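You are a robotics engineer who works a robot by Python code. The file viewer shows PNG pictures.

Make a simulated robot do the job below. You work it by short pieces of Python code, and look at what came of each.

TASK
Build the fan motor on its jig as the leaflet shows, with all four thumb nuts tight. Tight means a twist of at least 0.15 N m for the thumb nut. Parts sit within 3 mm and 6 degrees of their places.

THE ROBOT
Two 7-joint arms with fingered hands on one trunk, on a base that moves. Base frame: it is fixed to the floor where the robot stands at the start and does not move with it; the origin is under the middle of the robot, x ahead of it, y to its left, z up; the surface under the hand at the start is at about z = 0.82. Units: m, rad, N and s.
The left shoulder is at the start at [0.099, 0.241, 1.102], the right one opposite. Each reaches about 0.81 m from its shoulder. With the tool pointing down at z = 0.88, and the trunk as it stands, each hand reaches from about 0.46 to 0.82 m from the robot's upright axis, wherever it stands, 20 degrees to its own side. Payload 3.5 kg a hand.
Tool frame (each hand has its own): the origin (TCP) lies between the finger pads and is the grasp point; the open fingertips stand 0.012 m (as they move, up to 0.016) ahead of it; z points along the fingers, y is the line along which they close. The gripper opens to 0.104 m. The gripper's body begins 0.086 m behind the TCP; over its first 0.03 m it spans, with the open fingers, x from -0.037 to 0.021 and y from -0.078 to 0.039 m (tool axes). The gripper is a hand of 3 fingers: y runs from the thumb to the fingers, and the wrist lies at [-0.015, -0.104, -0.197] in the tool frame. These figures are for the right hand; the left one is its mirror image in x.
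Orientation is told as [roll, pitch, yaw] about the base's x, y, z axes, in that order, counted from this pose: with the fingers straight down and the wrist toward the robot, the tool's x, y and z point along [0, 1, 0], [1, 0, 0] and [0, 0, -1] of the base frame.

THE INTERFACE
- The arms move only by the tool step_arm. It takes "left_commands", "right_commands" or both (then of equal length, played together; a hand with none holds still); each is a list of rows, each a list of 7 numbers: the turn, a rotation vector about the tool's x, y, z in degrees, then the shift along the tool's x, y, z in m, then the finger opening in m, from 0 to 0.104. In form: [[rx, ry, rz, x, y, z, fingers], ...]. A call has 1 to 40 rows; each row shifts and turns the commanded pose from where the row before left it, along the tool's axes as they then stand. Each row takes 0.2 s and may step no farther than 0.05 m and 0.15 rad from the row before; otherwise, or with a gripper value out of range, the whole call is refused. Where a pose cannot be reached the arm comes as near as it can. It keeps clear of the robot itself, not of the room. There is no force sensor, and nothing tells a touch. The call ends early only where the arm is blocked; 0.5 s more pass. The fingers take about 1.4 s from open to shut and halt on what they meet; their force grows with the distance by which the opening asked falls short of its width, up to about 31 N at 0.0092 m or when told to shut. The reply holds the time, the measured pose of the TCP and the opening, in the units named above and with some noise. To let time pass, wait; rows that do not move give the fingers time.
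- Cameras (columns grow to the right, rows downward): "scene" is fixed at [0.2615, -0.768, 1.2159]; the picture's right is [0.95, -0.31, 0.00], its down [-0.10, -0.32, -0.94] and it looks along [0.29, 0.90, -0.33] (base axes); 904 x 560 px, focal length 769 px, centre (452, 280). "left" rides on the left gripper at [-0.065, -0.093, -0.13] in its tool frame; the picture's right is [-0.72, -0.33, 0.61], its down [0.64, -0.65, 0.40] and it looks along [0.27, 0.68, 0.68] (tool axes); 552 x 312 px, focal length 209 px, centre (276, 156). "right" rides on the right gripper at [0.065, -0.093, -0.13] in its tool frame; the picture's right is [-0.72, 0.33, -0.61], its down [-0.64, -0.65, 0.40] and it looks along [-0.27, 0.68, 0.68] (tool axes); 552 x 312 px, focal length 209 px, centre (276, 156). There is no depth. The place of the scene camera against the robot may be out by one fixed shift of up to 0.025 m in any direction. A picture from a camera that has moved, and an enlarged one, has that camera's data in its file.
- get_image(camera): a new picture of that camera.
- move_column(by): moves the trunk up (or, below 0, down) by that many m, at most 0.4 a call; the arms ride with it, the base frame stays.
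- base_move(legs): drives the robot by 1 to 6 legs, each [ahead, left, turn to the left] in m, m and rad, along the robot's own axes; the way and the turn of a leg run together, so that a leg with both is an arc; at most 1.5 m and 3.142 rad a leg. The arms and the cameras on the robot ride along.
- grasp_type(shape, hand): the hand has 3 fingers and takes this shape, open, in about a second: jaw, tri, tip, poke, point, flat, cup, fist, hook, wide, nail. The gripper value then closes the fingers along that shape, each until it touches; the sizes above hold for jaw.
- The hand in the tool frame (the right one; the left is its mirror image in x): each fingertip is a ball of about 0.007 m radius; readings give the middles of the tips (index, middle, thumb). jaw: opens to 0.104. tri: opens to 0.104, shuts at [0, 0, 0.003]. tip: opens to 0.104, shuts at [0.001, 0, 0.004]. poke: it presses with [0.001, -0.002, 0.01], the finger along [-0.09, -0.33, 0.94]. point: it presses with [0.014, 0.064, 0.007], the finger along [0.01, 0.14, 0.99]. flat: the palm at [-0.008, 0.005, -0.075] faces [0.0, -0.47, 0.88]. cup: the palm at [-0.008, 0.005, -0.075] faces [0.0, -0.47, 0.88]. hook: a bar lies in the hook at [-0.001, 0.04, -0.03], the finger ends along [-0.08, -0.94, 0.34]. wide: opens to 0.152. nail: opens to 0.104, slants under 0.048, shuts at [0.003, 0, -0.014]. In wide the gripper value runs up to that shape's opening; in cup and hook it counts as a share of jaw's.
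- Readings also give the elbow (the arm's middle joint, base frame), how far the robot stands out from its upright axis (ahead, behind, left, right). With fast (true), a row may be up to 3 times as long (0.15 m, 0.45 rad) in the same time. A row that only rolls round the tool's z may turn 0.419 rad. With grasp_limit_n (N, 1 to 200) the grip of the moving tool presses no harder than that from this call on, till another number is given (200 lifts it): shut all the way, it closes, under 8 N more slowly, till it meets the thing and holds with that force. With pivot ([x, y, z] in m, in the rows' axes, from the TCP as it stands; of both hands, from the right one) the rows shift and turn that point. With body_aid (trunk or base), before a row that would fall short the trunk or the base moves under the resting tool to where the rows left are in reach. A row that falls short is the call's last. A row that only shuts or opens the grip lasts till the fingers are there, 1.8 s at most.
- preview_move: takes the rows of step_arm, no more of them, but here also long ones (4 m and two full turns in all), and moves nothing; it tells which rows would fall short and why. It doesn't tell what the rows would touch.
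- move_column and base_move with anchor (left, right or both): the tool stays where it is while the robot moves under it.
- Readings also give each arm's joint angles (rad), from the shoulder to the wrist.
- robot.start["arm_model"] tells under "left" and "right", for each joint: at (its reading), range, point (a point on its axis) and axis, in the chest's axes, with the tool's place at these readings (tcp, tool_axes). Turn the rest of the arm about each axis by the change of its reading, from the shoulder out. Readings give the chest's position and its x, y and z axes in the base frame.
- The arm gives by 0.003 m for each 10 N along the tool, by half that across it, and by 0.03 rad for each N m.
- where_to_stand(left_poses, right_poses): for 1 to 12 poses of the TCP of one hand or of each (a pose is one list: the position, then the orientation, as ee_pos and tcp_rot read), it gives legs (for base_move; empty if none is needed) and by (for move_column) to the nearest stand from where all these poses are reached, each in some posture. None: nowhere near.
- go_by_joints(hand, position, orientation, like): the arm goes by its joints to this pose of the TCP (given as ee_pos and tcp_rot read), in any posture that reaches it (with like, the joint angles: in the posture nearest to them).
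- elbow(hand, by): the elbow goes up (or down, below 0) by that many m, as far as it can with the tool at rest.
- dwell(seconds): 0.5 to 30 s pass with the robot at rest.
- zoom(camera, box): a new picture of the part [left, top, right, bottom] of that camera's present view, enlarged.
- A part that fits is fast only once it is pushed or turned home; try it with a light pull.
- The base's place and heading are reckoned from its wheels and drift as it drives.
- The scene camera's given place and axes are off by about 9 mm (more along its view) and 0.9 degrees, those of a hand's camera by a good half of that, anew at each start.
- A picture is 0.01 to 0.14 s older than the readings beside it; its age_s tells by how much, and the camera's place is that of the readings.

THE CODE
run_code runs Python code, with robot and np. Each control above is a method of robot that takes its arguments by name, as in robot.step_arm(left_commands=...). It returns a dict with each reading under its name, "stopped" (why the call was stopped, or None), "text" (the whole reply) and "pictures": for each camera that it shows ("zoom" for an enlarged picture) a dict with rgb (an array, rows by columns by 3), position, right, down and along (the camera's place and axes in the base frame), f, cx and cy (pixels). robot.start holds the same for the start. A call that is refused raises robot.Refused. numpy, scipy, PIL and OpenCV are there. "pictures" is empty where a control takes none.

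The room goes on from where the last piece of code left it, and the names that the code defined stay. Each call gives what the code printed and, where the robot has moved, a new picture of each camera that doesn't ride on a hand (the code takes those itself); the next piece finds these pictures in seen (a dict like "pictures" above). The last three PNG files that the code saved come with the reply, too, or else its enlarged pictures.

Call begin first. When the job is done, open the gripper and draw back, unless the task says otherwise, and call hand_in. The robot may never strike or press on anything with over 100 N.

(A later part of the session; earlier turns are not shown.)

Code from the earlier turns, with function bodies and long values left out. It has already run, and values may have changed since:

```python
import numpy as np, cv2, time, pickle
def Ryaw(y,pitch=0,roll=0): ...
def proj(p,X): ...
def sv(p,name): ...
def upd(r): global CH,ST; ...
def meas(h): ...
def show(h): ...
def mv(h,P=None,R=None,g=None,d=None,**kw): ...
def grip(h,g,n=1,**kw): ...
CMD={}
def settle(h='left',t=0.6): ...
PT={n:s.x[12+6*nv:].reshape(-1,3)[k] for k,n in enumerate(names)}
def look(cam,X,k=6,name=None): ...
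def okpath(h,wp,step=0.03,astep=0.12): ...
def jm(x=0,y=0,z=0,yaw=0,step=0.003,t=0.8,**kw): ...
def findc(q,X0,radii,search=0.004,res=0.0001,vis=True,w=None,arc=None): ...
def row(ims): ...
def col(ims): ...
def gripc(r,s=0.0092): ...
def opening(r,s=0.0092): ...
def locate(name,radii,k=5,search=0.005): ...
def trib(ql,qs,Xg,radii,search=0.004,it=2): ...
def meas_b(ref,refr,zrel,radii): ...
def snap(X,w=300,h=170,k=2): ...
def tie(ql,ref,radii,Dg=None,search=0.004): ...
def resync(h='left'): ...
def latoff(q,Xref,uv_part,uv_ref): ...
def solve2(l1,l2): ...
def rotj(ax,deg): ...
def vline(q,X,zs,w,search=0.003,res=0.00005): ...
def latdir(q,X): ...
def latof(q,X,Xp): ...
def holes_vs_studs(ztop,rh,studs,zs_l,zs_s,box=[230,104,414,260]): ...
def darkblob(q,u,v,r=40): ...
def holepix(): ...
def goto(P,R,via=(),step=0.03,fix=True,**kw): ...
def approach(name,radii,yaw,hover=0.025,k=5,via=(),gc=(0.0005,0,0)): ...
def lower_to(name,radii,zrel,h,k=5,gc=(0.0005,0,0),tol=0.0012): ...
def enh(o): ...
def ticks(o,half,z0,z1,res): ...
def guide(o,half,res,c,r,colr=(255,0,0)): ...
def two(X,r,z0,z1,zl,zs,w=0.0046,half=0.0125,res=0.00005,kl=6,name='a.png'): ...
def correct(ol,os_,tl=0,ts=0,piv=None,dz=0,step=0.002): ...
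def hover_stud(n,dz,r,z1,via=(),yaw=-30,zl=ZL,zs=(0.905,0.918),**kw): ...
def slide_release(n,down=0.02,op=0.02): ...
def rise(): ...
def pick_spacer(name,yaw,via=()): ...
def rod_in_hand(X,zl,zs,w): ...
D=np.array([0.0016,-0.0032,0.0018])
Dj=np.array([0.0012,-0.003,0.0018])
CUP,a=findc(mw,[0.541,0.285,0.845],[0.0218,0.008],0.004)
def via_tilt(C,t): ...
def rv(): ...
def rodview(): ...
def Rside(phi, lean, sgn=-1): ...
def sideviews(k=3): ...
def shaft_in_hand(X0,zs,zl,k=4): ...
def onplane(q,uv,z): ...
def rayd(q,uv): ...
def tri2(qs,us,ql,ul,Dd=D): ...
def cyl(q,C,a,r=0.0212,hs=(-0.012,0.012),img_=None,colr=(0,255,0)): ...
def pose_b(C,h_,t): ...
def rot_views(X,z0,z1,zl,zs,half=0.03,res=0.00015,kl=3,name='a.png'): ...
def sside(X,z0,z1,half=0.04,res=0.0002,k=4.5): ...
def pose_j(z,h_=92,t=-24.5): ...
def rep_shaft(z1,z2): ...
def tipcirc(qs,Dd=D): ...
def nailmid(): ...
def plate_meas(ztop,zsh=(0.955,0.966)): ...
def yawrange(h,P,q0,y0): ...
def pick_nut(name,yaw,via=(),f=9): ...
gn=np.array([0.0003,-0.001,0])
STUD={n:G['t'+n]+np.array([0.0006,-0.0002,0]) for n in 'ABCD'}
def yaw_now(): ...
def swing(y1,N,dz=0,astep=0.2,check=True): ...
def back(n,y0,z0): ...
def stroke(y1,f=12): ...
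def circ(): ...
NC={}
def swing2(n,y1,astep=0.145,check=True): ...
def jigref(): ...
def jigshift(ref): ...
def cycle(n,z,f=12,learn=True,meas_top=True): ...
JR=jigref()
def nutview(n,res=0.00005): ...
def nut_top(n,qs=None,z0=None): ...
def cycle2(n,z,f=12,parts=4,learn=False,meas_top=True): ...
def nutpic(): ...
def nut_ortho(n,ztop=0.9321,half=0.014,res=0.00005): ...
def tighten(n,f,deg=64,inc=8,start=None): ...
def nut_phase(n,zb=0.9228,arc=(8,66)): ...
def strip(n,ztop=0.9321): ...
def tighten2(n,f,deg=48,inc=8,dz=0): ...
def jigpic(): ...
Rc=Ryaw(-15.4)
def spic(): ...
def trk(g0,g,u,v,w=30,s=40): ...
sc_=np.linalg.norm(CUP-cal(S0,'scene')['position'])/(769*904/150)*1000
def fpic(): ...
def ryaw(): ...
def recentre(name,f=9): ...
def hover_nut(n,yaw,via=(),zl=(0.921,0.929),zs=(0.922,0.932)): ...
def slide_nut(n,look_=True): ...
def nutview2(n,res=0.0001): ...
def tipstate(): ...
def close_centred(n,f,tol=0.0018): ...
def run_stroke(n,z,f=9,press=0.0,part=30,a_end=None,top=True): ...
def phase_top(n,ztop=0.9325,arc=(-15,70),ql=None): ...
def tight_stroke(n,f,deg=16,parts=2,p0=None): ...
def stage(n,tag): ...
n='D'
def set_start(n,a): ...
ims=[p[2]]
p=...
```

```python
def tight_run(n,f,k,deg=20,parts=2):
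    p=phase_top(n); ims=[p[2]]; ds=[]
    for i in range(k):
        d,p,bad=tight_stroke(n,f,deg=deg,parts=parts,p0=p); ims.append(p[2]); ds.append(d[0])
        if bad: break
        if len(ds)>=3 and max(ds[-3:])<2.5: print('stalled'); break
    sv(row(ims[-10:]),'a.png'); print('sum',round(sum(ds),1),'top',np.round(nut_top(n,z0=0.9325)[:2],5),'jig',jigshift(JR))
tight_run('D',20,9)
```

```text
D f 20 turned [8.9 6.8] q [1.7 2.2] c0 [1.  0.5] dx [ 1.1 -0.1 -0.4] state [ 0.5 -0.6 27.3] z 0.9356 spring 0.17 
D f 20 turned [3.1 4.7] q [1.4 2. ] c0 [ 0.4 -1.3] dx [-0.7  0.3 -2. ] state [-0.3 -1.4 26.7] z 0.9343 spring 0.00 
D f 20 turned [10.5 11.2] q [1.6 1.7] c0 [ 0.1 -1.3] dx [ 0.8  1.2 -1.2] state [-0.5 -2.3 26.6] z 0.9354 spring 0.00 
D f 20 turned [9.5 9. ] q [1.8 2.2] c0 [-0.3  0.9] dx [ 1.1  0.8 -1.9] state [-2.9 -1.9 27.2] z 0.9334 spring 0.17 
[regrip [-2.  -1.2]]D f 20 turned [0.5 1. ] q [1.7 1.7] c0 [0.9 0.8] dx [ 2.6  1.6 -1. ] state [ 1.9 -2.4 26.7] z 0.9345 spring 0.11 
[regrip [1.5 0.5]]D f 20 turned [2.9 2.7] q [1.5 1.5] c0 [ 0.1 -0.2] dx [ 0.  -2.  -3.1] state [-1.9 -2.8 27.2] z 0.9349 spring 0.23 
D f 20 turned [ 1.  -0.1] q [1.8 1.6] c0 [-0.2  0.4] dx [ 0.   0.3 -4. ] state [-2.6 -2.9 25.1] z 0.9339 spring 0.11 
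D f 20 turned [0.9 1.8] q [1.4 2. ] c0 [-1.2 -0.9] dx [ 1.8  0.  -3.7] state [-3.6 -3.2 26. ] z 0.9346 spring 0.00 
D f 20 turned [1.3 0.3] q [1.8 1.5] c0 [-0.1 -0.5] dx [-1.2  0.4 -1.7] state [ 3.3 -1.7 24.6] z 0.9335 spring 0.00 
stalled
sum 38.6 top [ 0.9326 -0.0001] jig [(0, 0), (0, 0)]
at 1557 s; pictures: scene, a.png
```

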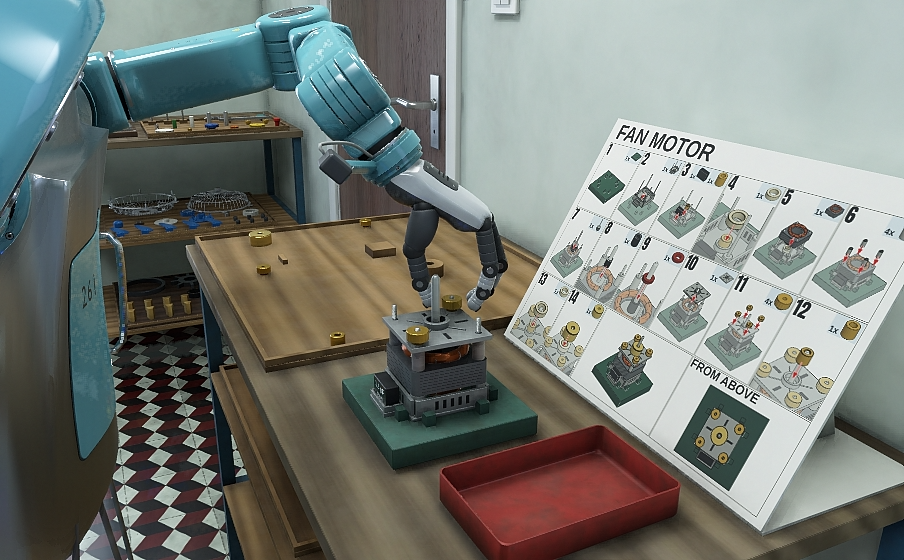

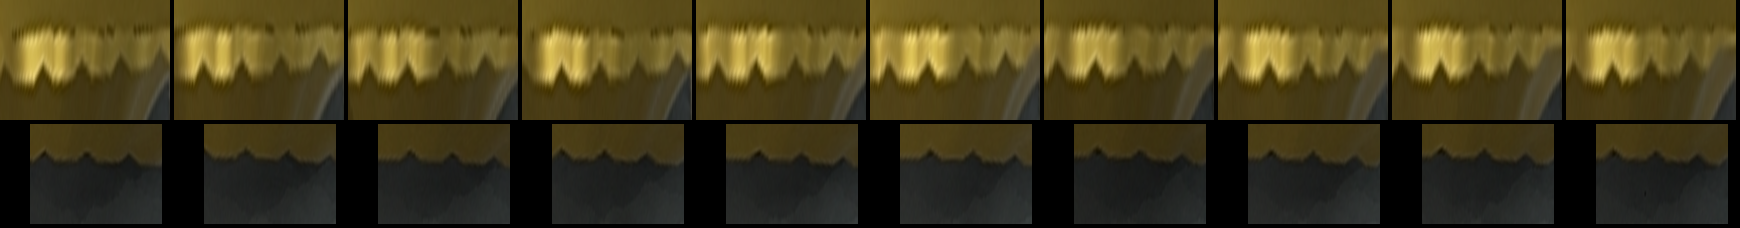

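```python
mv('left',d=[0,0,0.075],step=0.012,quiet=True)
def arc_ok(n,ys,z=0.935):
    T=STUD[n]+Dj; wp=[(np.r_[T[:2],1.01],ys[0])]+[(np.r_[T[:2],z],y) for y in ys]; return okpath('left',wp,0.048,0.14)[0]
print('C',arc_ok('C',[-65,-100,-128]),arc_ok('C',[-5,25]),'A',arc_ok('A',[-85,-120,-150,-165]),arc_ok('A',[10,40,60]))
def pick_nut(name,yaw,via=(),f=9):
    grip('left',0.036); gc=(0.0003,-0.001,0)
    a,h=approach(name,[0.0098,0.0026],yaw,hover=0.022,via=via,gc=gc)
    b=lower_to(name,[0.0098,0.0026],0.0003,h,gc=gc,tol=0.001)
    for k in range(3):
        grip('left',0.0,grasp_limit_n=f); settle(t=0.5); c=circ()-gn; print('off',np.round(c*1000,1))
        if abs(c[0])<0.0013: break
        grip('left',0.034); mv('left',d=CMD['left'][1]@(c*[0.9,0.5,0]),step=0.002,quiet=True); settle(t=0.5)
    mv('left',d=[0,0,0.02],step=0.005,quiet=True); settle(t=0.5); print(ST['left_fingertips'])
    c=snap(PT[name]+[0,0,0.015],240,156); sv(row([b,c]),'b.png')
pick_nut('nD',0,via=[([0.48,0.1,1.01],-10),([0.50,0.45,0.95],0)])
```

```text
C True True A True True
l p [0.5108 0.5764 0.9042] rpy [ 0.3 -0.3 -0.9] w 0.0365 err mm [8.1 2.  0.8] deg [ 0.28 -0.29 -0.86] t 1565.4
l p [0.5024 0.5725 0.8634] rpy [ 0.3 -0.2 -0.9] w 0.0365 err mm [-0.3 -1.9  0. ] deg [ 0.29 -0.17 -0.86] t 1567.2
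part-grip mm [  0.3   0.4 -22. ] D [ 1.6 -4.7  1.8]
at grip: part-grip mm [-0.6  1.1 -1. ] D [ 1.7 -3.1  1.8]
off [ 0.7 -0.5  0. ]
[[-0.0085, 0.0111, 0.0037], [0.0087, 0.012, 0.0039], [-0.0003, -0.0169, 0.0027]]
at 1574 s; pictures: scene, b.png
```

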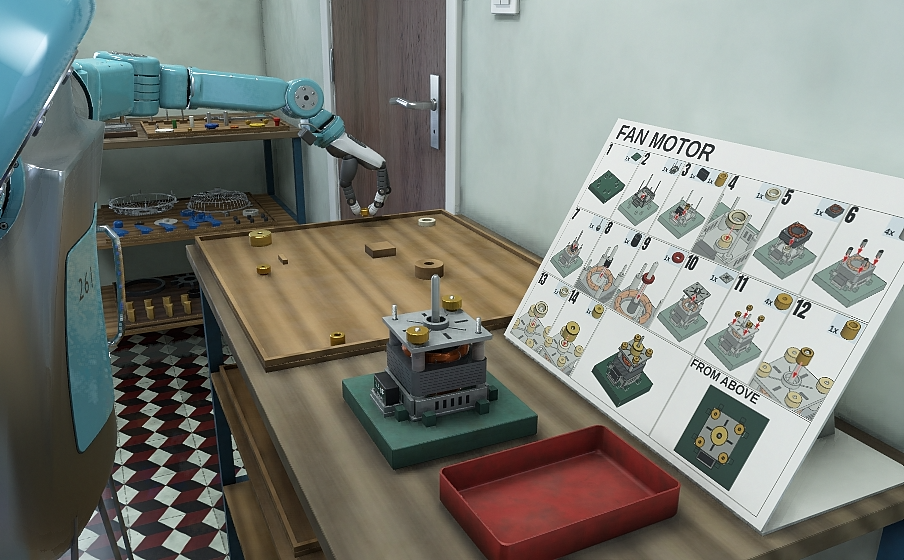

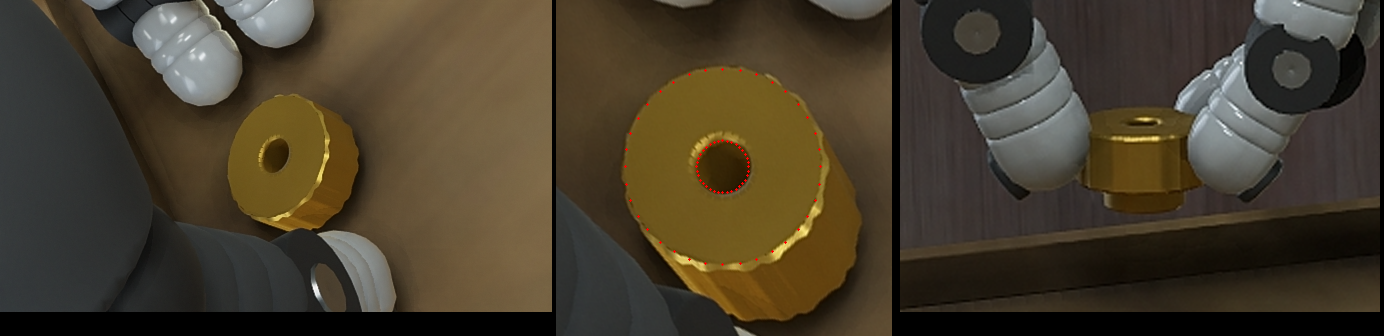

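```python
mv('left',d=[0,-0.03,0.06],step=0.02,quiet=True)
hover_nut('C',-5,via=[([0.50,0.25,1.0],0),([0.48,0.0,1.01],-5)])
```

```text
l p [ 0.4703 -0.1475  0.9721] rpy [ 0.1 -0.2 -5.7] w 0.0127 err mm [-5.1 -1.8 -2.9] deg [ 0.09 -0.24 -0.67] t 1582.7
l p [ 0.4752 -0.1443  0.9524] rpy [ 0.1 -0.2 -5.7] w 0.0131 err mm [-0.2  1.4 -1.1] deg [ 0.09 -0.24 -0.67] t 1584.1
[[-0.0085, 0.0111, 0.0037], [0.0087, 0.012, 0.0039], [0.0004, -0.0156, 0.003]]
l rod at 0.02; s rod at 0.18; axis at px 250.0 and 754.0000000000001  mm/px 0.05
at 1584 s; pictures: scene, a.png
```

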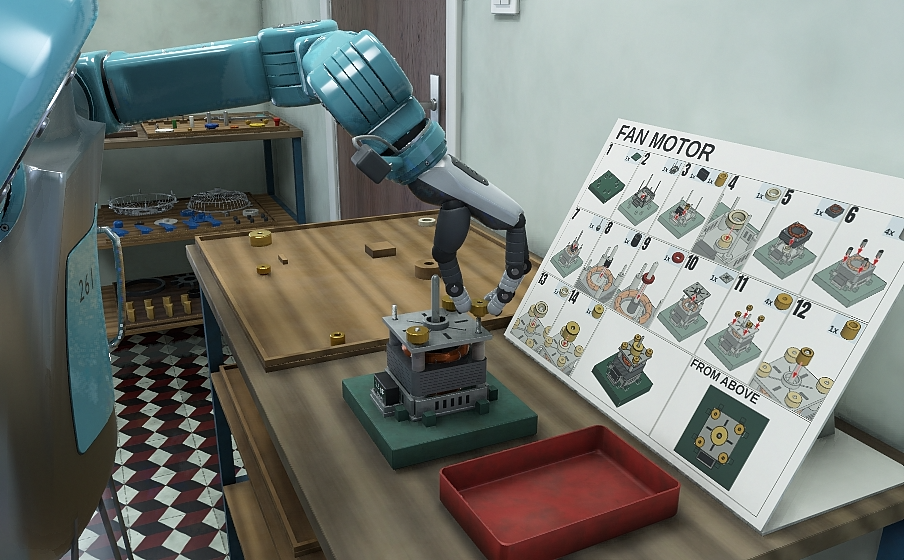

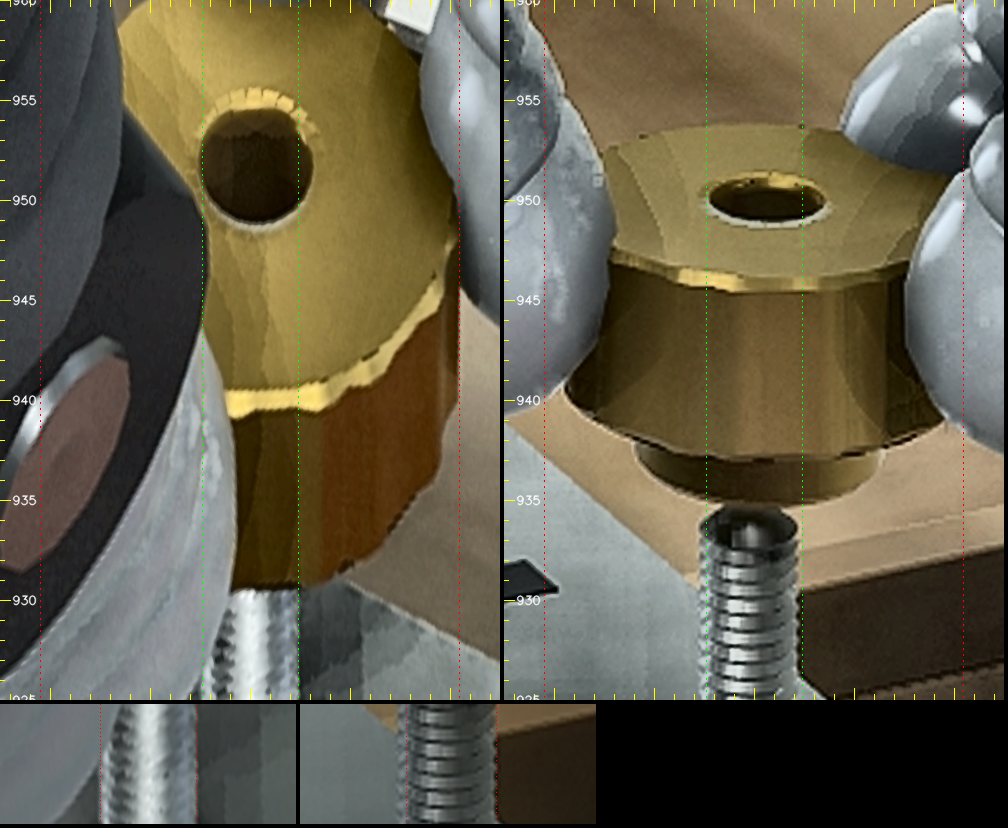

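```python
correct(0.15,0.45,0,1.0,piv=0.0135,dz=-1.0); lag0=meas('left')[0][2]-CMD['left'][0][2]
slide_nut('C')
```

```text
move mm [-0.83 -0.3  -1.  ] tilt [1.3 0.8]
l p [ 0.474  -0.1448  0.952 ] rpy [ 1.3 -1.2 -5.7] w 0.0132 err mm [-0.6  1.2 -0.5] deg [ 0.39  0.02 -0.71] t 1584.8
[ 0.4747 -0.146   0.9484] lag -1.1 [[-0.0097, 0.01, 0.0039], [0.0096, 0.0112, 0.004], [0.0003, -0.0144, 0.0022]]
[ 0.4757 -0.1462  0.944 ] lag -1.5 [[-0.0097, 0.01, 0.0039], [0.0091, 0.0104, 0.0028], [-0.0007, -0.0151, 0.0019]]
[ 0.4748 -0.1451  0.9412] lag -0.3 [[-0.0097, 0.01, 0.0039], [0.0091, 0.0104, 0.0028], [-0.0007, -0.0151, 0.0019]]
[ 0.4745 -0.1455  0.9391] lag 1.6 [[-0.009, 0.0092, 0.0041], [0.0089, 0.0095, 0.0046], [0.0002, -0.0156, 0.0038]]
at 1592 s; pictures: scene, c.png
```

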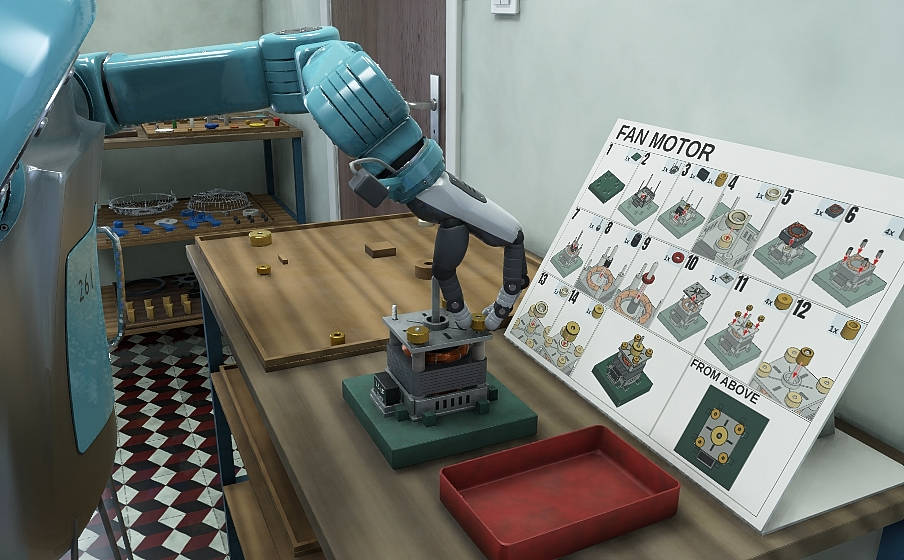

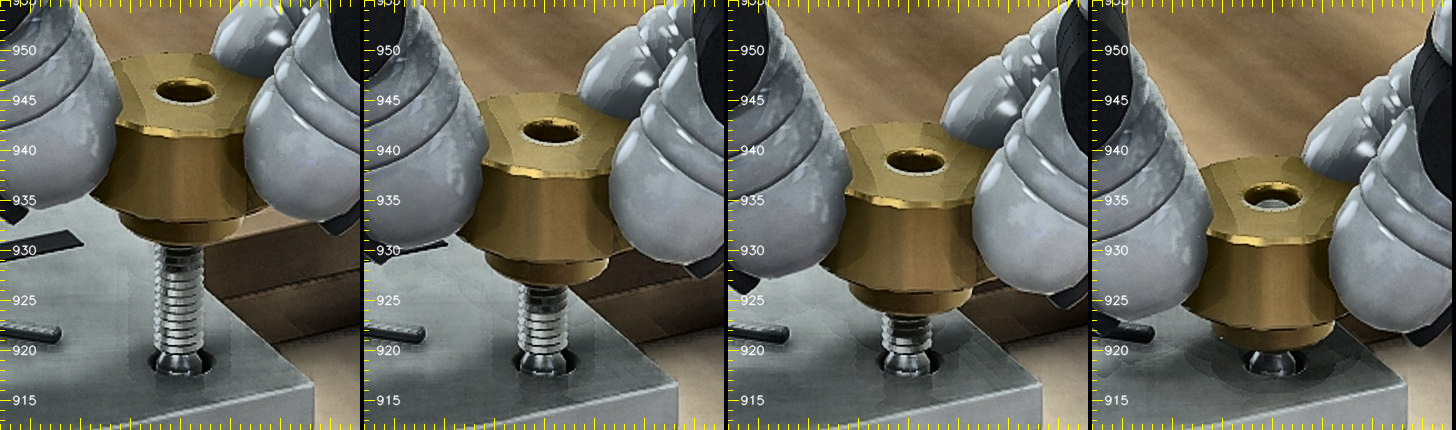

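```python
N=CMD['left'][0]+CMD['left'][1]@(gn+0.8*(circ()-gn)); N[2]=0.9362
NC['C']=[28,-9,N.copy(),N.copy()]
grip('left',0.029); mv('left',N-Ryaw(-5)@gn,Ryaw(-5),quiet=True,step=0.003); swing2('C',28); settle(t=0.5); show('left'); print(ST['left_joint angles'])
z,l,qs=nut_top('C',z0=0.9355); print(z,l); ims=[nutview2('C')]
for i in range(6):
    z,bad=run_stroke('C',z,press=0.0012,part=40)
    if i%2: ims.append(nutview2('C'))
    if bad: break
sv(row(ims),'a.png')
```

```text
l p [ 0.473  -0.1451  0.935 ] rpy [ 0.3 -0.2 27.3] w 0.0293 err mm [-1.2  0.4 -1.2] deg [ 0.33 -0.02 -0.67] t 1595.5
[1.902, -0.321, -1.593, 1.236, 1.096, -1.831, 1.957]
0.9353674154526153 -0.00031119633241212026
to -9 c0 [0.7 1.4] c1 [1.2 0.4] state [ 2.8 -0.2 27.8] z 0.9364 top 0.93529 lat -0.25 
to -9 c0 [1.1 1.3] c1 [-0.1  1. ] state [-0.8 -1.2 28.8] z 0.9352 top 0.93530 lat 0.41 
to -9 c0 [ 0.7 -1.1] c1 [-0.  -0.5] state [ 0.8 -0.2 26.9] z 0.9360 top 0.93513 lat -0.28 
to -9 c0 [1.  0.9] c1 [ 0.9 -0.3] state [ 2.2  0.1 27.8] z 0.9365 top 0.93520 lat 0.16 
to -9 c0 [ 1.4 -0.1] c1 [ 0.9 -0. ] state [ 1.5 -0.9 27.5] z 0.9358 top 0.93499 lat -0.24 
to -9 c0 [1.6 0.8] c1 [0.7 1.2] state [ 1.4 -0.8 27.2] z 0.9347 top 0.93509 lat 0.12
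at 1634 s; pictures: scene, a.png
```

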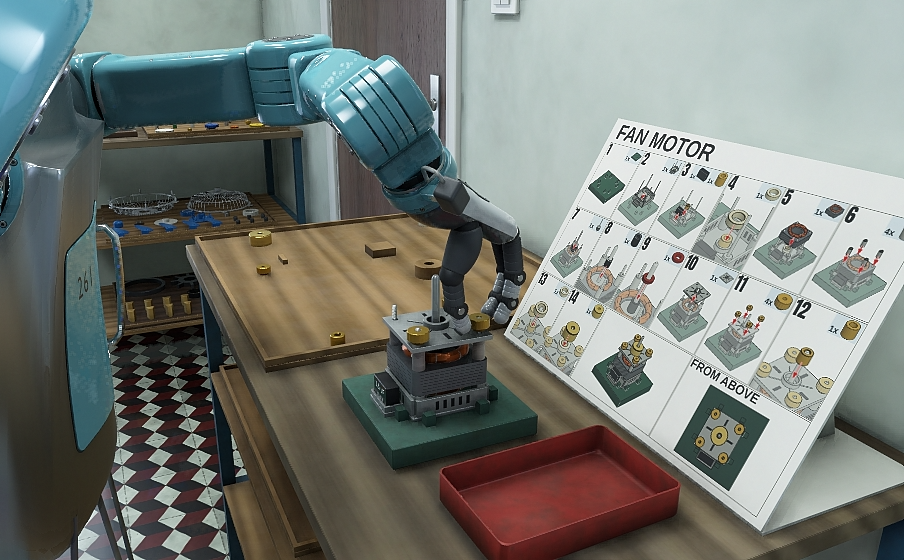

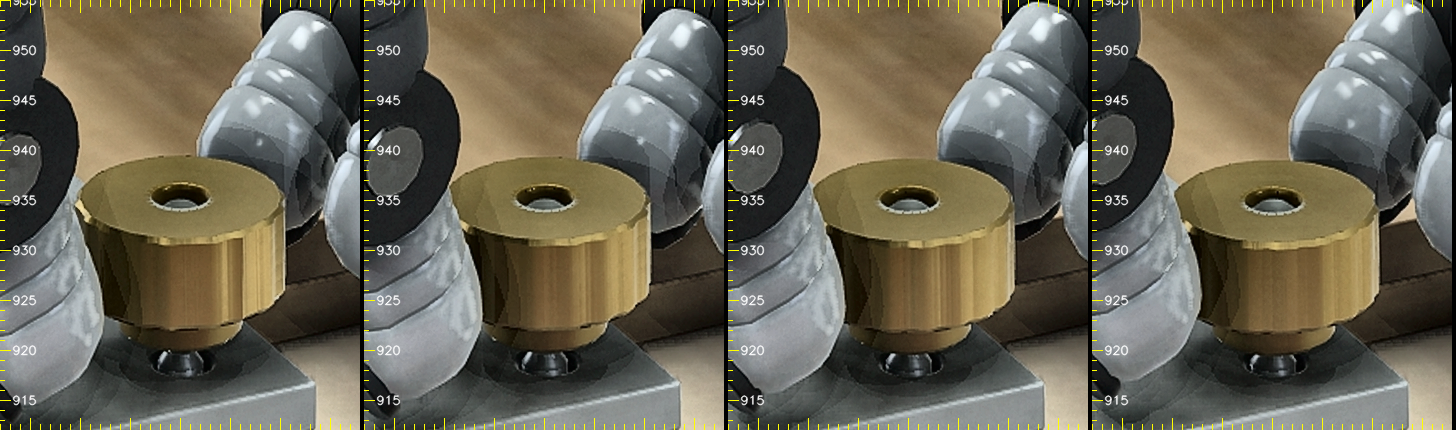

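```python
import io,contextlib
def run_down(n,z,zend,kmax,part=40,top=True):
    log=[]
    for i in range(kmax):
        b=io.StringIO()
        with contextlib.redirect_stdout(b): z,bad=run_stroke(n,z,part=part,top=top)
        log.append(round(z*1000-930,2))
        if bad or 'regrip' in b.getvalue(): print(i,b.getvalue().strip())
        if bad or z<zend: break
    print(log); print(b.getvalue().strip(),jigshift(JR)); return z
NC['C'][2][2]-=0.0008; NC['C'][3][2]-=0.0008
z=run_down('C',z,0.9323,22); sv(nutview2('C',0.00007),'a.png')
```

```text
7 [regrip [-4.3 -1.8]][regrip [ 3.1 -0.8]]to -9 c0 [0.3 0.5] c1 [0.3 0.3] state [ 0.9 -1.7 29. ] z 0.9349 top 0.93431 lat -0.34
[np.float64(4.9), np.float64(4.94), np.float64(4.76), np.float64(4.68), np.float64(4.72), np.float64(4.67), np.float64(4.41), np.float64(4.31), np.float64(4.26), np.float64(4.18), np.float64(4.27), np.float64(4.2), np.float64(4.12), np.float64(4.18), np.float64(4.13), np.float64(4.04), np.float64(3.86), np.float64(3.9), np.float64(3.85), np.float64(3.69), np.float64(3.6), np.float64(3.56)]
to -9 c0 [0.4 0.7] c1 [ 0.8 -0.3] state [ 1.5 -0.5 27.9] z 0.9356 top 0.93356 lat 0.35 [(0, 0), (0, 0)]
at 1781 s; pictures: scene, a.png
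```

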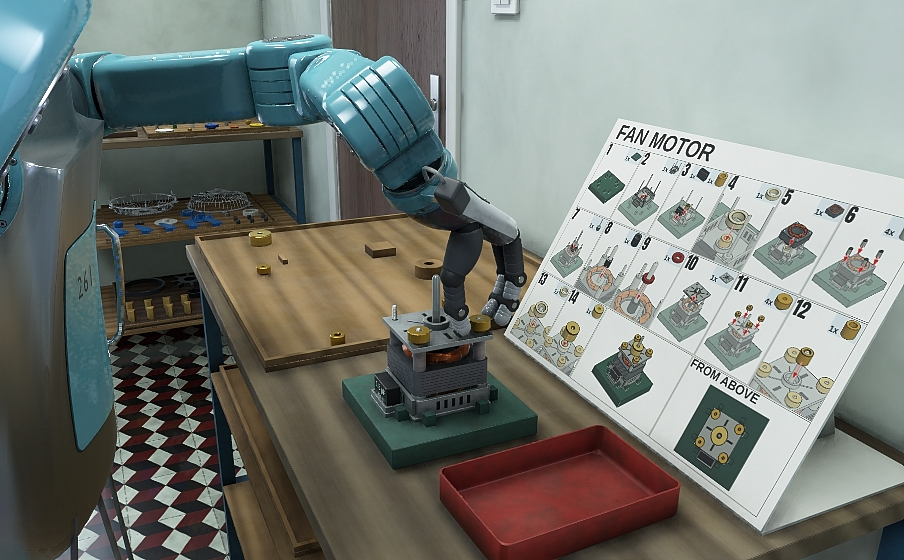

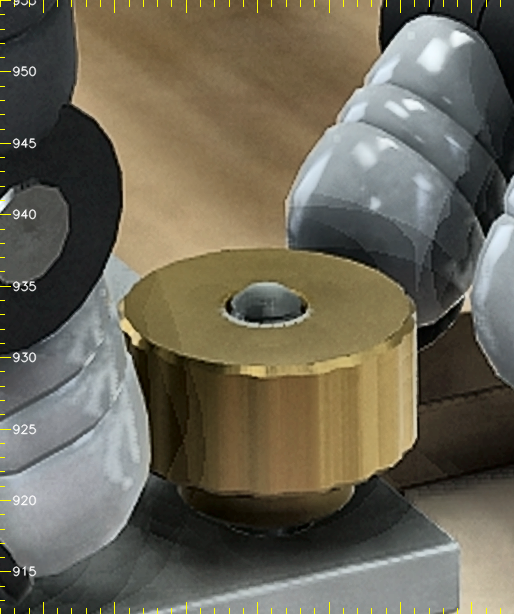

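```python
NC['C'][2][2]-=0.0007; NC['C'][3][2]-=0.0007
z=run_down('C',z,0.9322,24); sv(nutview2('C',0.00007),'a.png')
```

```text
7 [regrip [-0.3 -2.9]]to -9 c0 [-1.   0.7] c1 [ 0.  -0.2] state [-0.5 -0.2 28.6] z 0.9348 top 0.93307 lat 0.64
12 [regrip [ 2.  -0.9]]to -9 c0 [-0.6  0.6] c1 [-0.6  0.2] state [ 0.2  0.9 26.8] z 0.9359 top 0.93268 lat 0.58
20 [regrip [ 2.3 -1. ]][regrip [ 2.2 -0.2]]to -9 c0 [-1.6  0.9] c1 [1.5 0. ] state [ 1.9 -2.4 27. ] z 0.9358 top 0.93229 lat 0.54
21 [regrip [-1.8 -1. ]]to -9 c0 [0.4 0.8] c1 [-1.  1.] state [-1.5 -2.1 27.2] z 0.9344 top 0.93232 lat 0.50
[np.float64(3.54), np.float64(3.4), np.float64(3.34), np.float64(3.36), np.float64(3.38), np.float64(3.31), np.float64(3.19), np.float64(3.07), np.float64(3.06), np.float64(3.0), np.float64(2.82), np.float64(2.86), np.float64(2.68), np.float64(2.63), np.float64(2.54), np.float64(2.5), np.float64(2.46), np.float64(2.52), np.float64(2.48), np.float64(2.44), np.float64(2.29), np.float64(2.32), np.float64(2.42), np.float64(2.43)]
to -9 c0 [-0.6  0.2] c1 [ 0.2 -0.8] state [-0.2 -1.7 28.6] z 0.9341 top 0.93243 lat 0.95 [(0, 0), (0, 0)]
at 1952 s; pictures: scene, a.png
```

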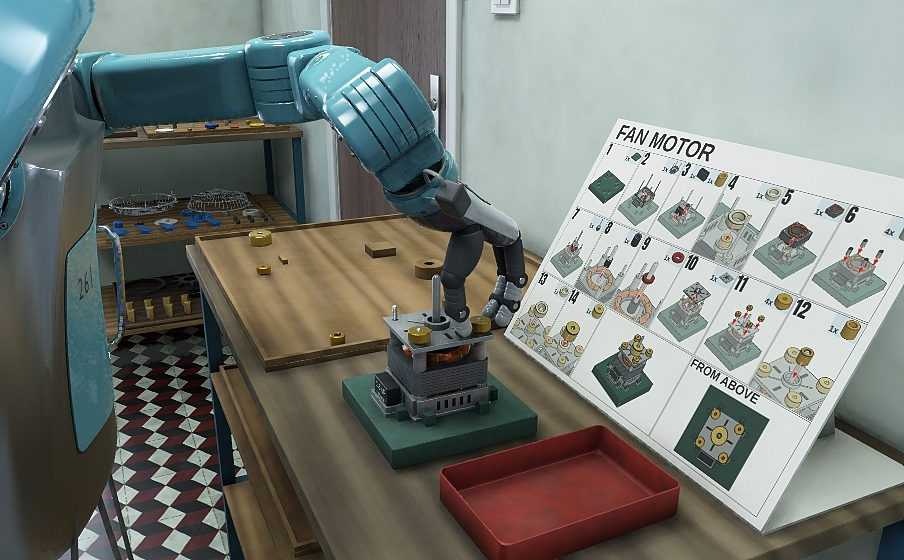

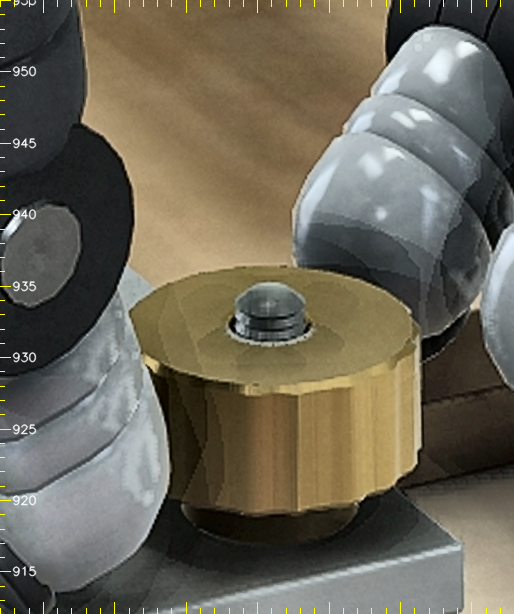

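```python
set_start('C',16); tight_run('C',20,16)
```

```text
C f 20 turned [6.  5.6] q [3.3 1.3] c0 [0.7 0.8] dx [-0.2 -2.4 -2. ] state [ 1.4 -1.2 25.6] z 0.9362 spring 0.06 
C f 20 turned [10.2 10.7] q [5.1 1.8] c0 [-0.7 -0.1] dx [ 1.3  0.9 -2.2] state [-0.3 -2.5 26.3] z 0.9351 spring 0.29 
[regrip [1.6 0.2]]C f 20 turned [5.4 5.5] q [4.7 1.7] c0 [-0.4  1.1] dx [ 0.8  0.6 -1.1] state [ 0.6 -1.3 26.5] z 0.9341 spring 0.29 
[regrip [-2.1  0.3]][regrip [ 0.9 -2.9]]C f 20 turned [0.9 1.3] q [5.2 1.7] c0 [0.6 0.8] dx [-0.2  1.1 -4.2] state [ 2.  -3.3 25.5] z 0.9329 spring 0.06 
C f 20 turned [2.  1.8] q [5.4 2.8] c0 [1.3 1.2] dx [ 0.3  1.8 -1.3] state [ 1.9 -3.5 25.7] z 0.9352 spring 0.11 
[regrip [2.5 0. ]]C f 20 turned [ 0.2 -0. ] q [4.4 2. ] c0 [-1.   0.3] dx [-0.1  0.7 -1. ] state [-3.7 -1.1 26.8] z 0.9346 spring 0.11 
stalled
sum 24.8 top [0.9323 0.0006] jig [(0, 0), (0, 0)]
at 2009 s; pictures: scene, a.png
```

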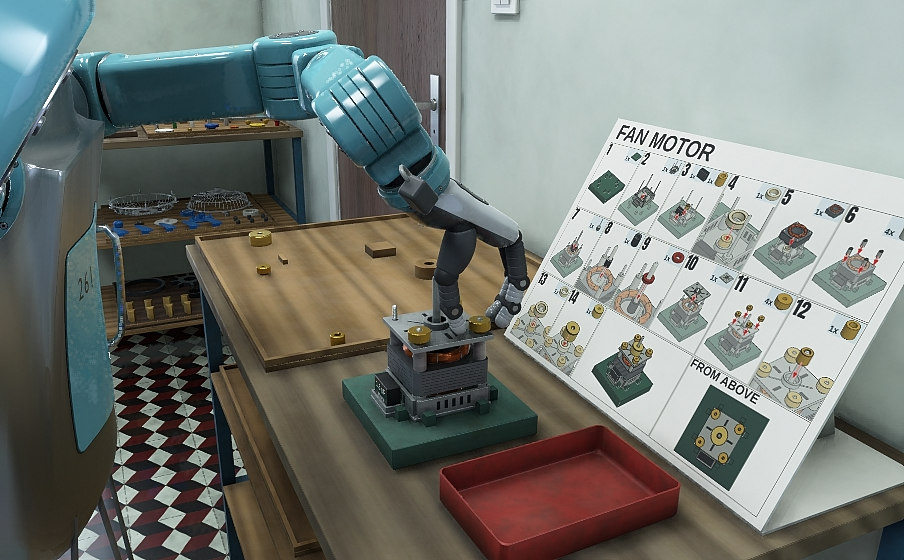

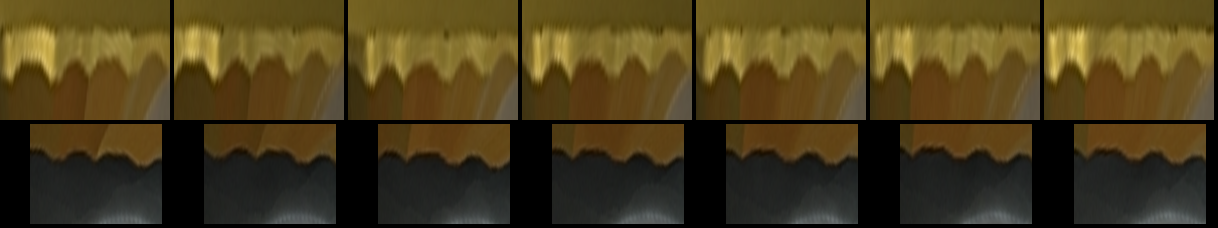

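```python
def tight_stroke(n,f,deg=16,parts=2,p0=None):
    a0,a1,N0,N1=NC[n]
    if p0 is None: p0=phase_top(n)
    c0=close_centred(n,f,tol=0.0015); t0=np.array(ST['left_fingertips']); bad=False; th=[]; lg=[round(ryaw()-yaw_now(),2)]
    for i in range(1,parts+1):
        swing2(n,a0-deg*i/parts,check=False); s=tipstate(); th.append(round(float(s[1])*1000,1)); lg.append(round(ryaw()-yaw_now(),2))
        if ST['stopped'] or abs(s[0])>0.006 or abs(s[1])>0.0055 or s[2]<0.0225: bad=True; break
    t1=np.array(ST['left_fingertips']); P=meas('left')[0]
    grip('left',0.029); lg.append(round(ryaw()-yaw_now(),2)); swing2(n,a0+1,check=False); swing2(n,a0,check=False); settle(t=0.5); p1=phase_top(n)
    N0[:2]+=0.3*(Ryaw(a0)@c0)[:2]; N1[:2]+=0.3*(Ryaw(a0)@c0)[:2]; d=(p0[0]-p1[0]+3)%20-3
    print('%s f %d turned %s c0 %s thumb %s dx %s state %s z %.4f lag %s'%(n,f,np.round(d,1),np.round(c0[:2]*1000,1),th,np.round((t1-t0)[:,0]*1000,1),np.round(np.array(s)*1000,1),P[2],np.array(lg)),'CUT at %d'%i if bad else '')
    return d,p1,bad
def tight_run(n,f,k,deg=20,parts=2,maxbad=2):
    p=phase_top(n); ims=[p[2]]; ds=[]; nb=0
    for i in range(k):
        d,p,bad=tight_stroke(n,f,deg=deg,parts=parts,p0=p); ims.append(p[2]); ds.append(d.mean() if abs(d[0]-d[1])<4 else d[0]); nb+=bad
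        if bad and (nb>=maxbad or not seated()): break
        if len(ds)>=3 and max(ds[-3:])<2.0: print('stalled'); break
    sv(row(ims[-10:]),'a.png'); print('sum',round(sum(ds),1),'top',np.round(nut_top(n,z0=0.9325)[:2],5),'jig',jigshift(JR),'seated',seated())
def seated():
    g=jigref(); u,v=485,270; t=JR[v-35:v+35,u-45:u+45]; s=g[v-50:v+50,u-60:u+60]; r=cv2.matchTemplate(s,t,cv2.TM_CCOEFF_NORMED); j,i=np.unravel_index(r.argmax(),r.shape)
    return bool(r.max()>0.85 and abs(j-15)<8)
a0,a1,N0,N1=NC['C']; NC['C']=[27,-9,N0+(N0-N1)*11/25,N1]; swing2('C',27); settle(t=0.5)
tight_run('C',20,6,deg=36,parts=4)
```

```text
[regrip [-2.  -1.7]]C f 20 turned [-2.1 -1.8] c0 [-1.2  0.6] thumb [-0.7, -1.5, -1.1, -0.7] dx [0.7 0.3 0. ] state [-4.  -0.7 24.6] z 0.9341 lag [-0.47 -0.58 -0.35 -0.63 -0.51 -0.68] 
C f 20 turned [1.  0.6] c0 [-0.8  0.5] thumb [-0.7, -2.1, -1.0, -1.0] dx [-0.5  0.8 -0.8] state [-1.2 -1.  26.7] z 0.9358 lag [-0.47 -0.52 -0.52 -0.23 -0.11 -0.63] 
C f 20 turned [12.6 12.7] c0 [-0.7  0.8] thumb [-2.4, -3.4, -3.4, -3.4] dx [-0.2  0.  -2.9] state [ 1.2 -3.4 25.4] z 0.9349 lag [-0.64 -0.47 -0.35 -0.23 -0.34 -0.51] 
C f 20 turned [4.7 4.7] c0 [-0.9 -0.1] thumb [-1.0, -2.0, -3.0, -3.0] dx [ 2.1 -0.5 -3. ] state [-1.3 -3.  26.4] z 0.9356 lag [-0.41 -0.7  -0.35 -0.34 -0.17 -0.34] 
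C f 20 turned [-0.1 -0.2] c0 [1.4 0.3] thumb [-2.0, -3.1, -3.1, -2.2] dx [-2.3  2.1 -2.6] state [ 5.5 -2.2 24.3] z 0.9354 lag [-0.53 -0.52 -0.52 -0.34 -0.74 -0.51] 
C f 20 turned [0.8 1. ] c0 [-0.6  1.3] thumb [-2.3, -2.3, -2.9, -2.9] dx [ 1.   1.  -1.3] state [ 0.7 -2.9 26.5] z 0.9343 lag [-0.47 -0.58 -0.46 -0.29 -0.57 -0.8 ] 
sum 17.0 top [0.9322 0.0007] jig [(0, 0), (0, 0)] seated True
at 2068 s; pictures: scene, a.png
```

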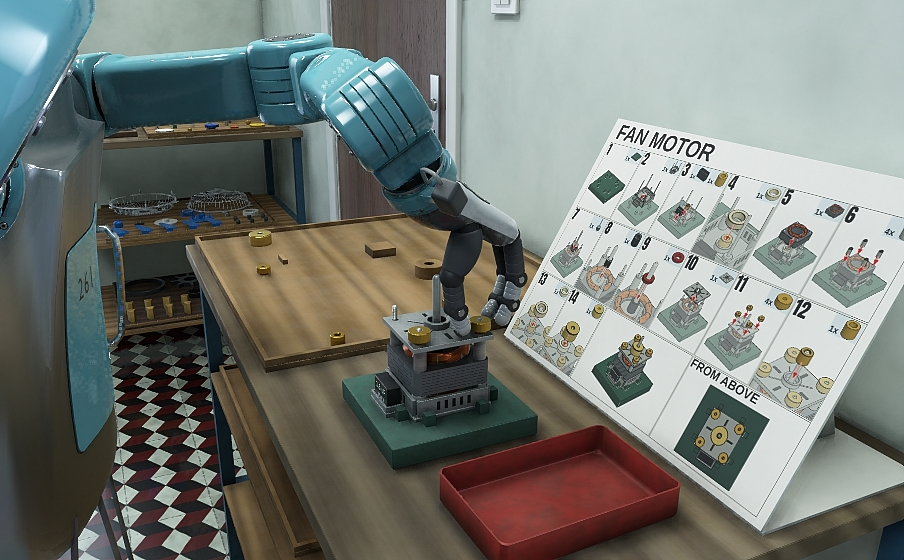

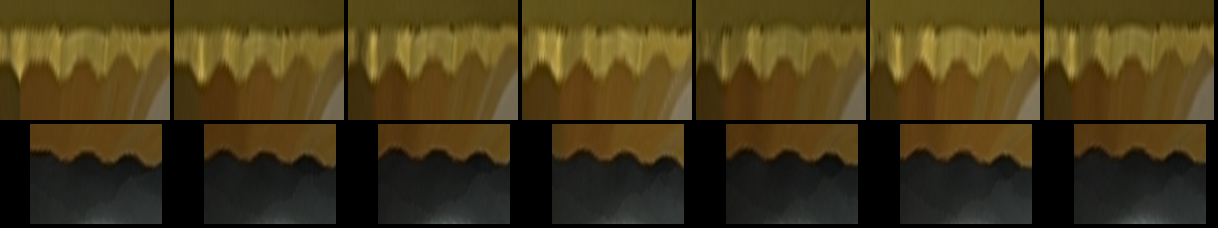

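```python
mv('left',d=[0,0,0.075],step=0.012,quiet=True); grip('left',0.062)
goto(CUP+D+[-0.0006,0,0.03],Rc,via=[([0.48,0.05,1.02],-10),([0.53,0.26,0.93],-15.4)],fix=False)
goto(CUP+D+[-0.0006,0,0.0002],Rc,step=0.008)
grip('left',0.0,grasp_limit_n=20); settle(t=0.6); s0=spic(); print(ST['left_fingertips'],meas('left')[0])
for k in range(1,8):
    mv('left',d=[0,0,-0.002],step=0.002,quiet=True); g=spic(); pa=trk(s0,g,560,130)*sc_/[1,0.95]
    print('cmd %.1f'%(2*k),'palm',np.round(pa,2),'lag %.1f'%(2*k-pa[1]),'thumb',np.round(trk(s0,g,295,390,25)*sc_/[1,0.95],2),'read',round(meas('left')[0][2],4))
    if pa[1]>4.5: break
g0=spic(); mv('left',d=[0,0,2*k/1000-pa[1]/1000],step=0.003,quiet=True); grip('left',0.062); settle(t=0.6); g=spic(); print('unloaded and released: palm',np.round(trk(s0,g,560,130)*sc_/[1,0.95],2))
sv(np.repeat(g0.astype(np.uint8)[...,None],3,2),'a.png')
```

```text
l p [0.5467 0.2815 0.8783] rpy [  0.2   0.1 -15.9] w 0.0605 err mm [4.5 0.2 1.5] deg [ 0.25  0.05 -0.47] t 2075.5
l p [0.5434 0.283  0.8451] rpy [  0.2   0.1 -15.9] w 0.0605 err mm [ 1.2  1.7 -1.9] deg [ 0.25  0.05 -0.47] t 2077.2
[[-0.0083, 0.0243, 0.004], [0.0087, 0.0234, 0.004], [-0.0001, -0.0257, 0.0031]] [0.5436 0.283  0.8449]
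cmd 2.0 palm [-0.26  0.17] lag 1.8 thumb [-0.04  0.25] read 0.8446
cmd 4.0 palm [-0.17  0.56] lag 3.4 thumb [0.03 0.66] read 0.8454
cmd 6.0 palm [-0.27  0.58] lag 5.4 thumb [-0.01  0.82] read 0.8453
cmd 8.0 palm [-0.2   1.01] lag 7.0 thumb [0.05 1.17] read 0.845
cmd 10.0 palm [-0.19  1.1 ] lag 8.9 thumb [0.04 1.31] read 0.845
cmd 12.0 palm [-0.29  1.6 ] lag 10.4 thumb [0.02 1.96] read 0.8438
cmd 14.0 palm [-0.2   2.74] lag 11.3 thumb [0.08 3.12] read 0.8425
unloaded and released: palm [-1.48  1.84]
at 2085 s; pictures: scene, a.png
```

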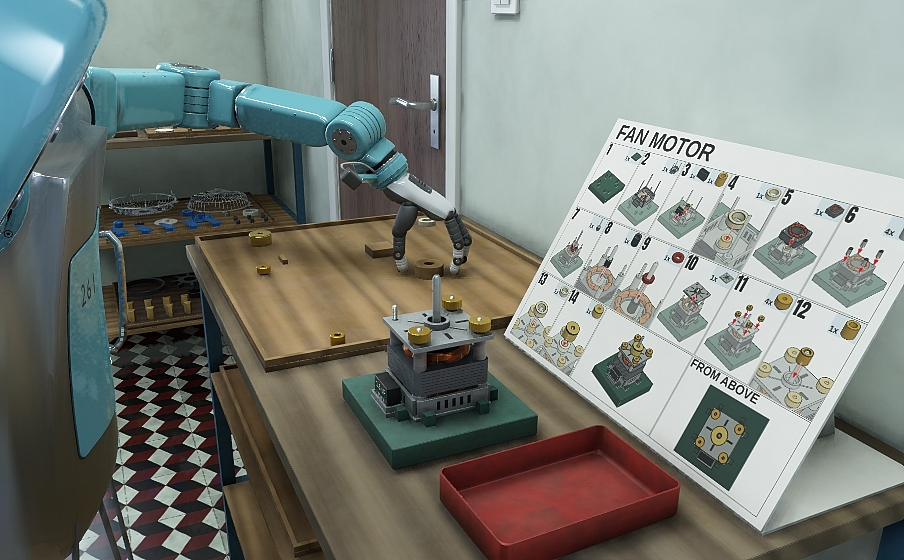

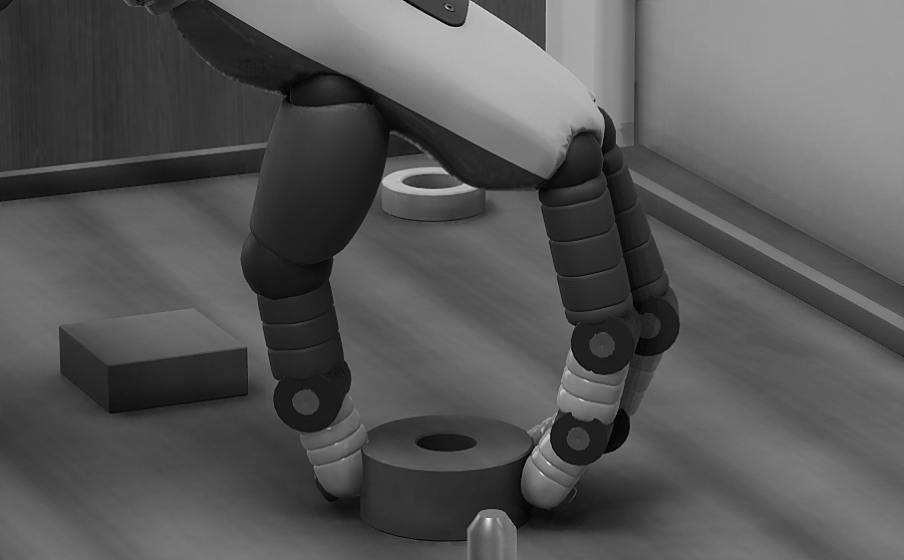

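```python
mv('left',d=[0,0,0.05],step=0.012,quiet=True)
pick_nut('nC',-85,via=[([0.46,0.32,0.92],-70)])
```

```text
l p [0.3044 0.3563 0.9029] rpy [  0.2   0.2 -85.4] w 0.0347 err mm [ 1.9  3.9 -0.3] deg [ 0.25 -0.21 -0.43] t 2092.0
l p [0.3036 0.3507 0.8638] rpy [  0.2   0.2 -85.4] w 0.0347 err mm [-1.1 -0.8  0.4] deg [ 0.25 -0.21 -0.43] t 2094.6
part-grip mm [ -1.4   3.  -22.6] D [ 1.3 -1.9  1.8]
at grip: part-grip mm [-0.7  1.  -0.3] D [ 0.1 -1.3  1.8]
off [1.1 1.2 0. ]
[[-0.0088, 0.0118, 0.0041], [0.0085, 0.0153, 0.0037], [0.0009, -0.0153, 0.0017]]
at 2101 s; pictures: scene, b.png
```

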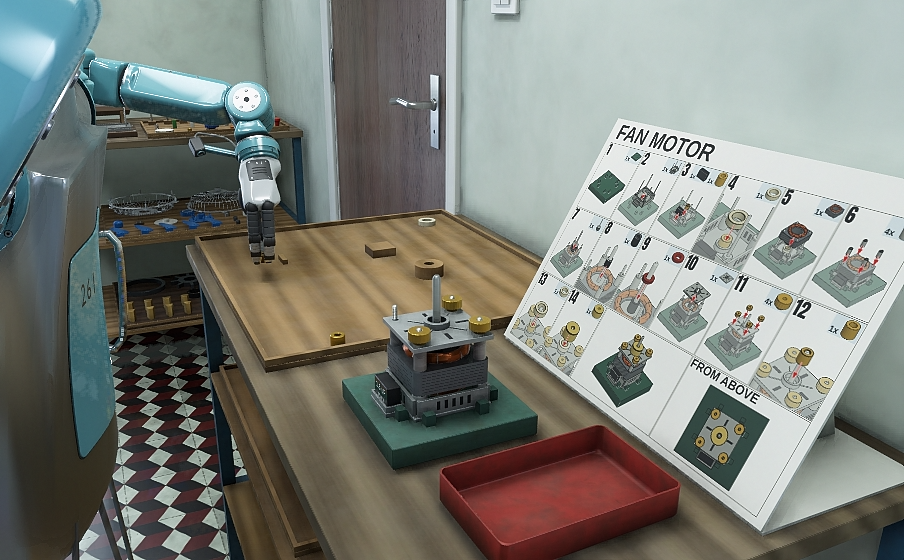

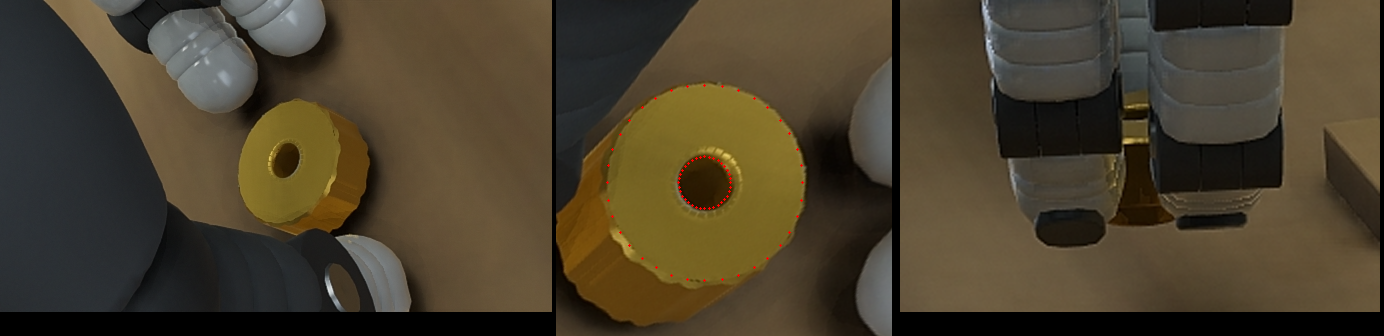

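```python
mv('left',d=[0.01,0,0.03],step=0.015,quiet=True)
hover_nut('A',10,via=[([0.42,0.28,0.93],-70),([0.46,0.10,0.99],-30),([0.43,0.0,1.005],0)])
```

```text
l p [ 0.3994 -0.0941  0.9738] rpy [0.2 0.1 9.3] w 0.0151 err mm [-4.8  0.2 -1.2] deg [ 0.16  0.09 -0.72] t 2107.5
l p [ 0.4053 -0.0955  0.9527] rpy [0.2 0.1 9.3] w 0.0131 err mm [ 1.1 -1.2 -0.8] deg [ 0.16  0.09 -0.72] t 2109.0
[[-0.0088, 0.0118, 0.0041], [0.0088, 0.0143, 0.004], [0.0004, -0.0149, 0.0036]]
l rod at 1.42; s rod at 0.43; axis at px 250.0 and 754.0000000000001  mm/px 0.05
at 2109 s; pictures: scene, a.png
```

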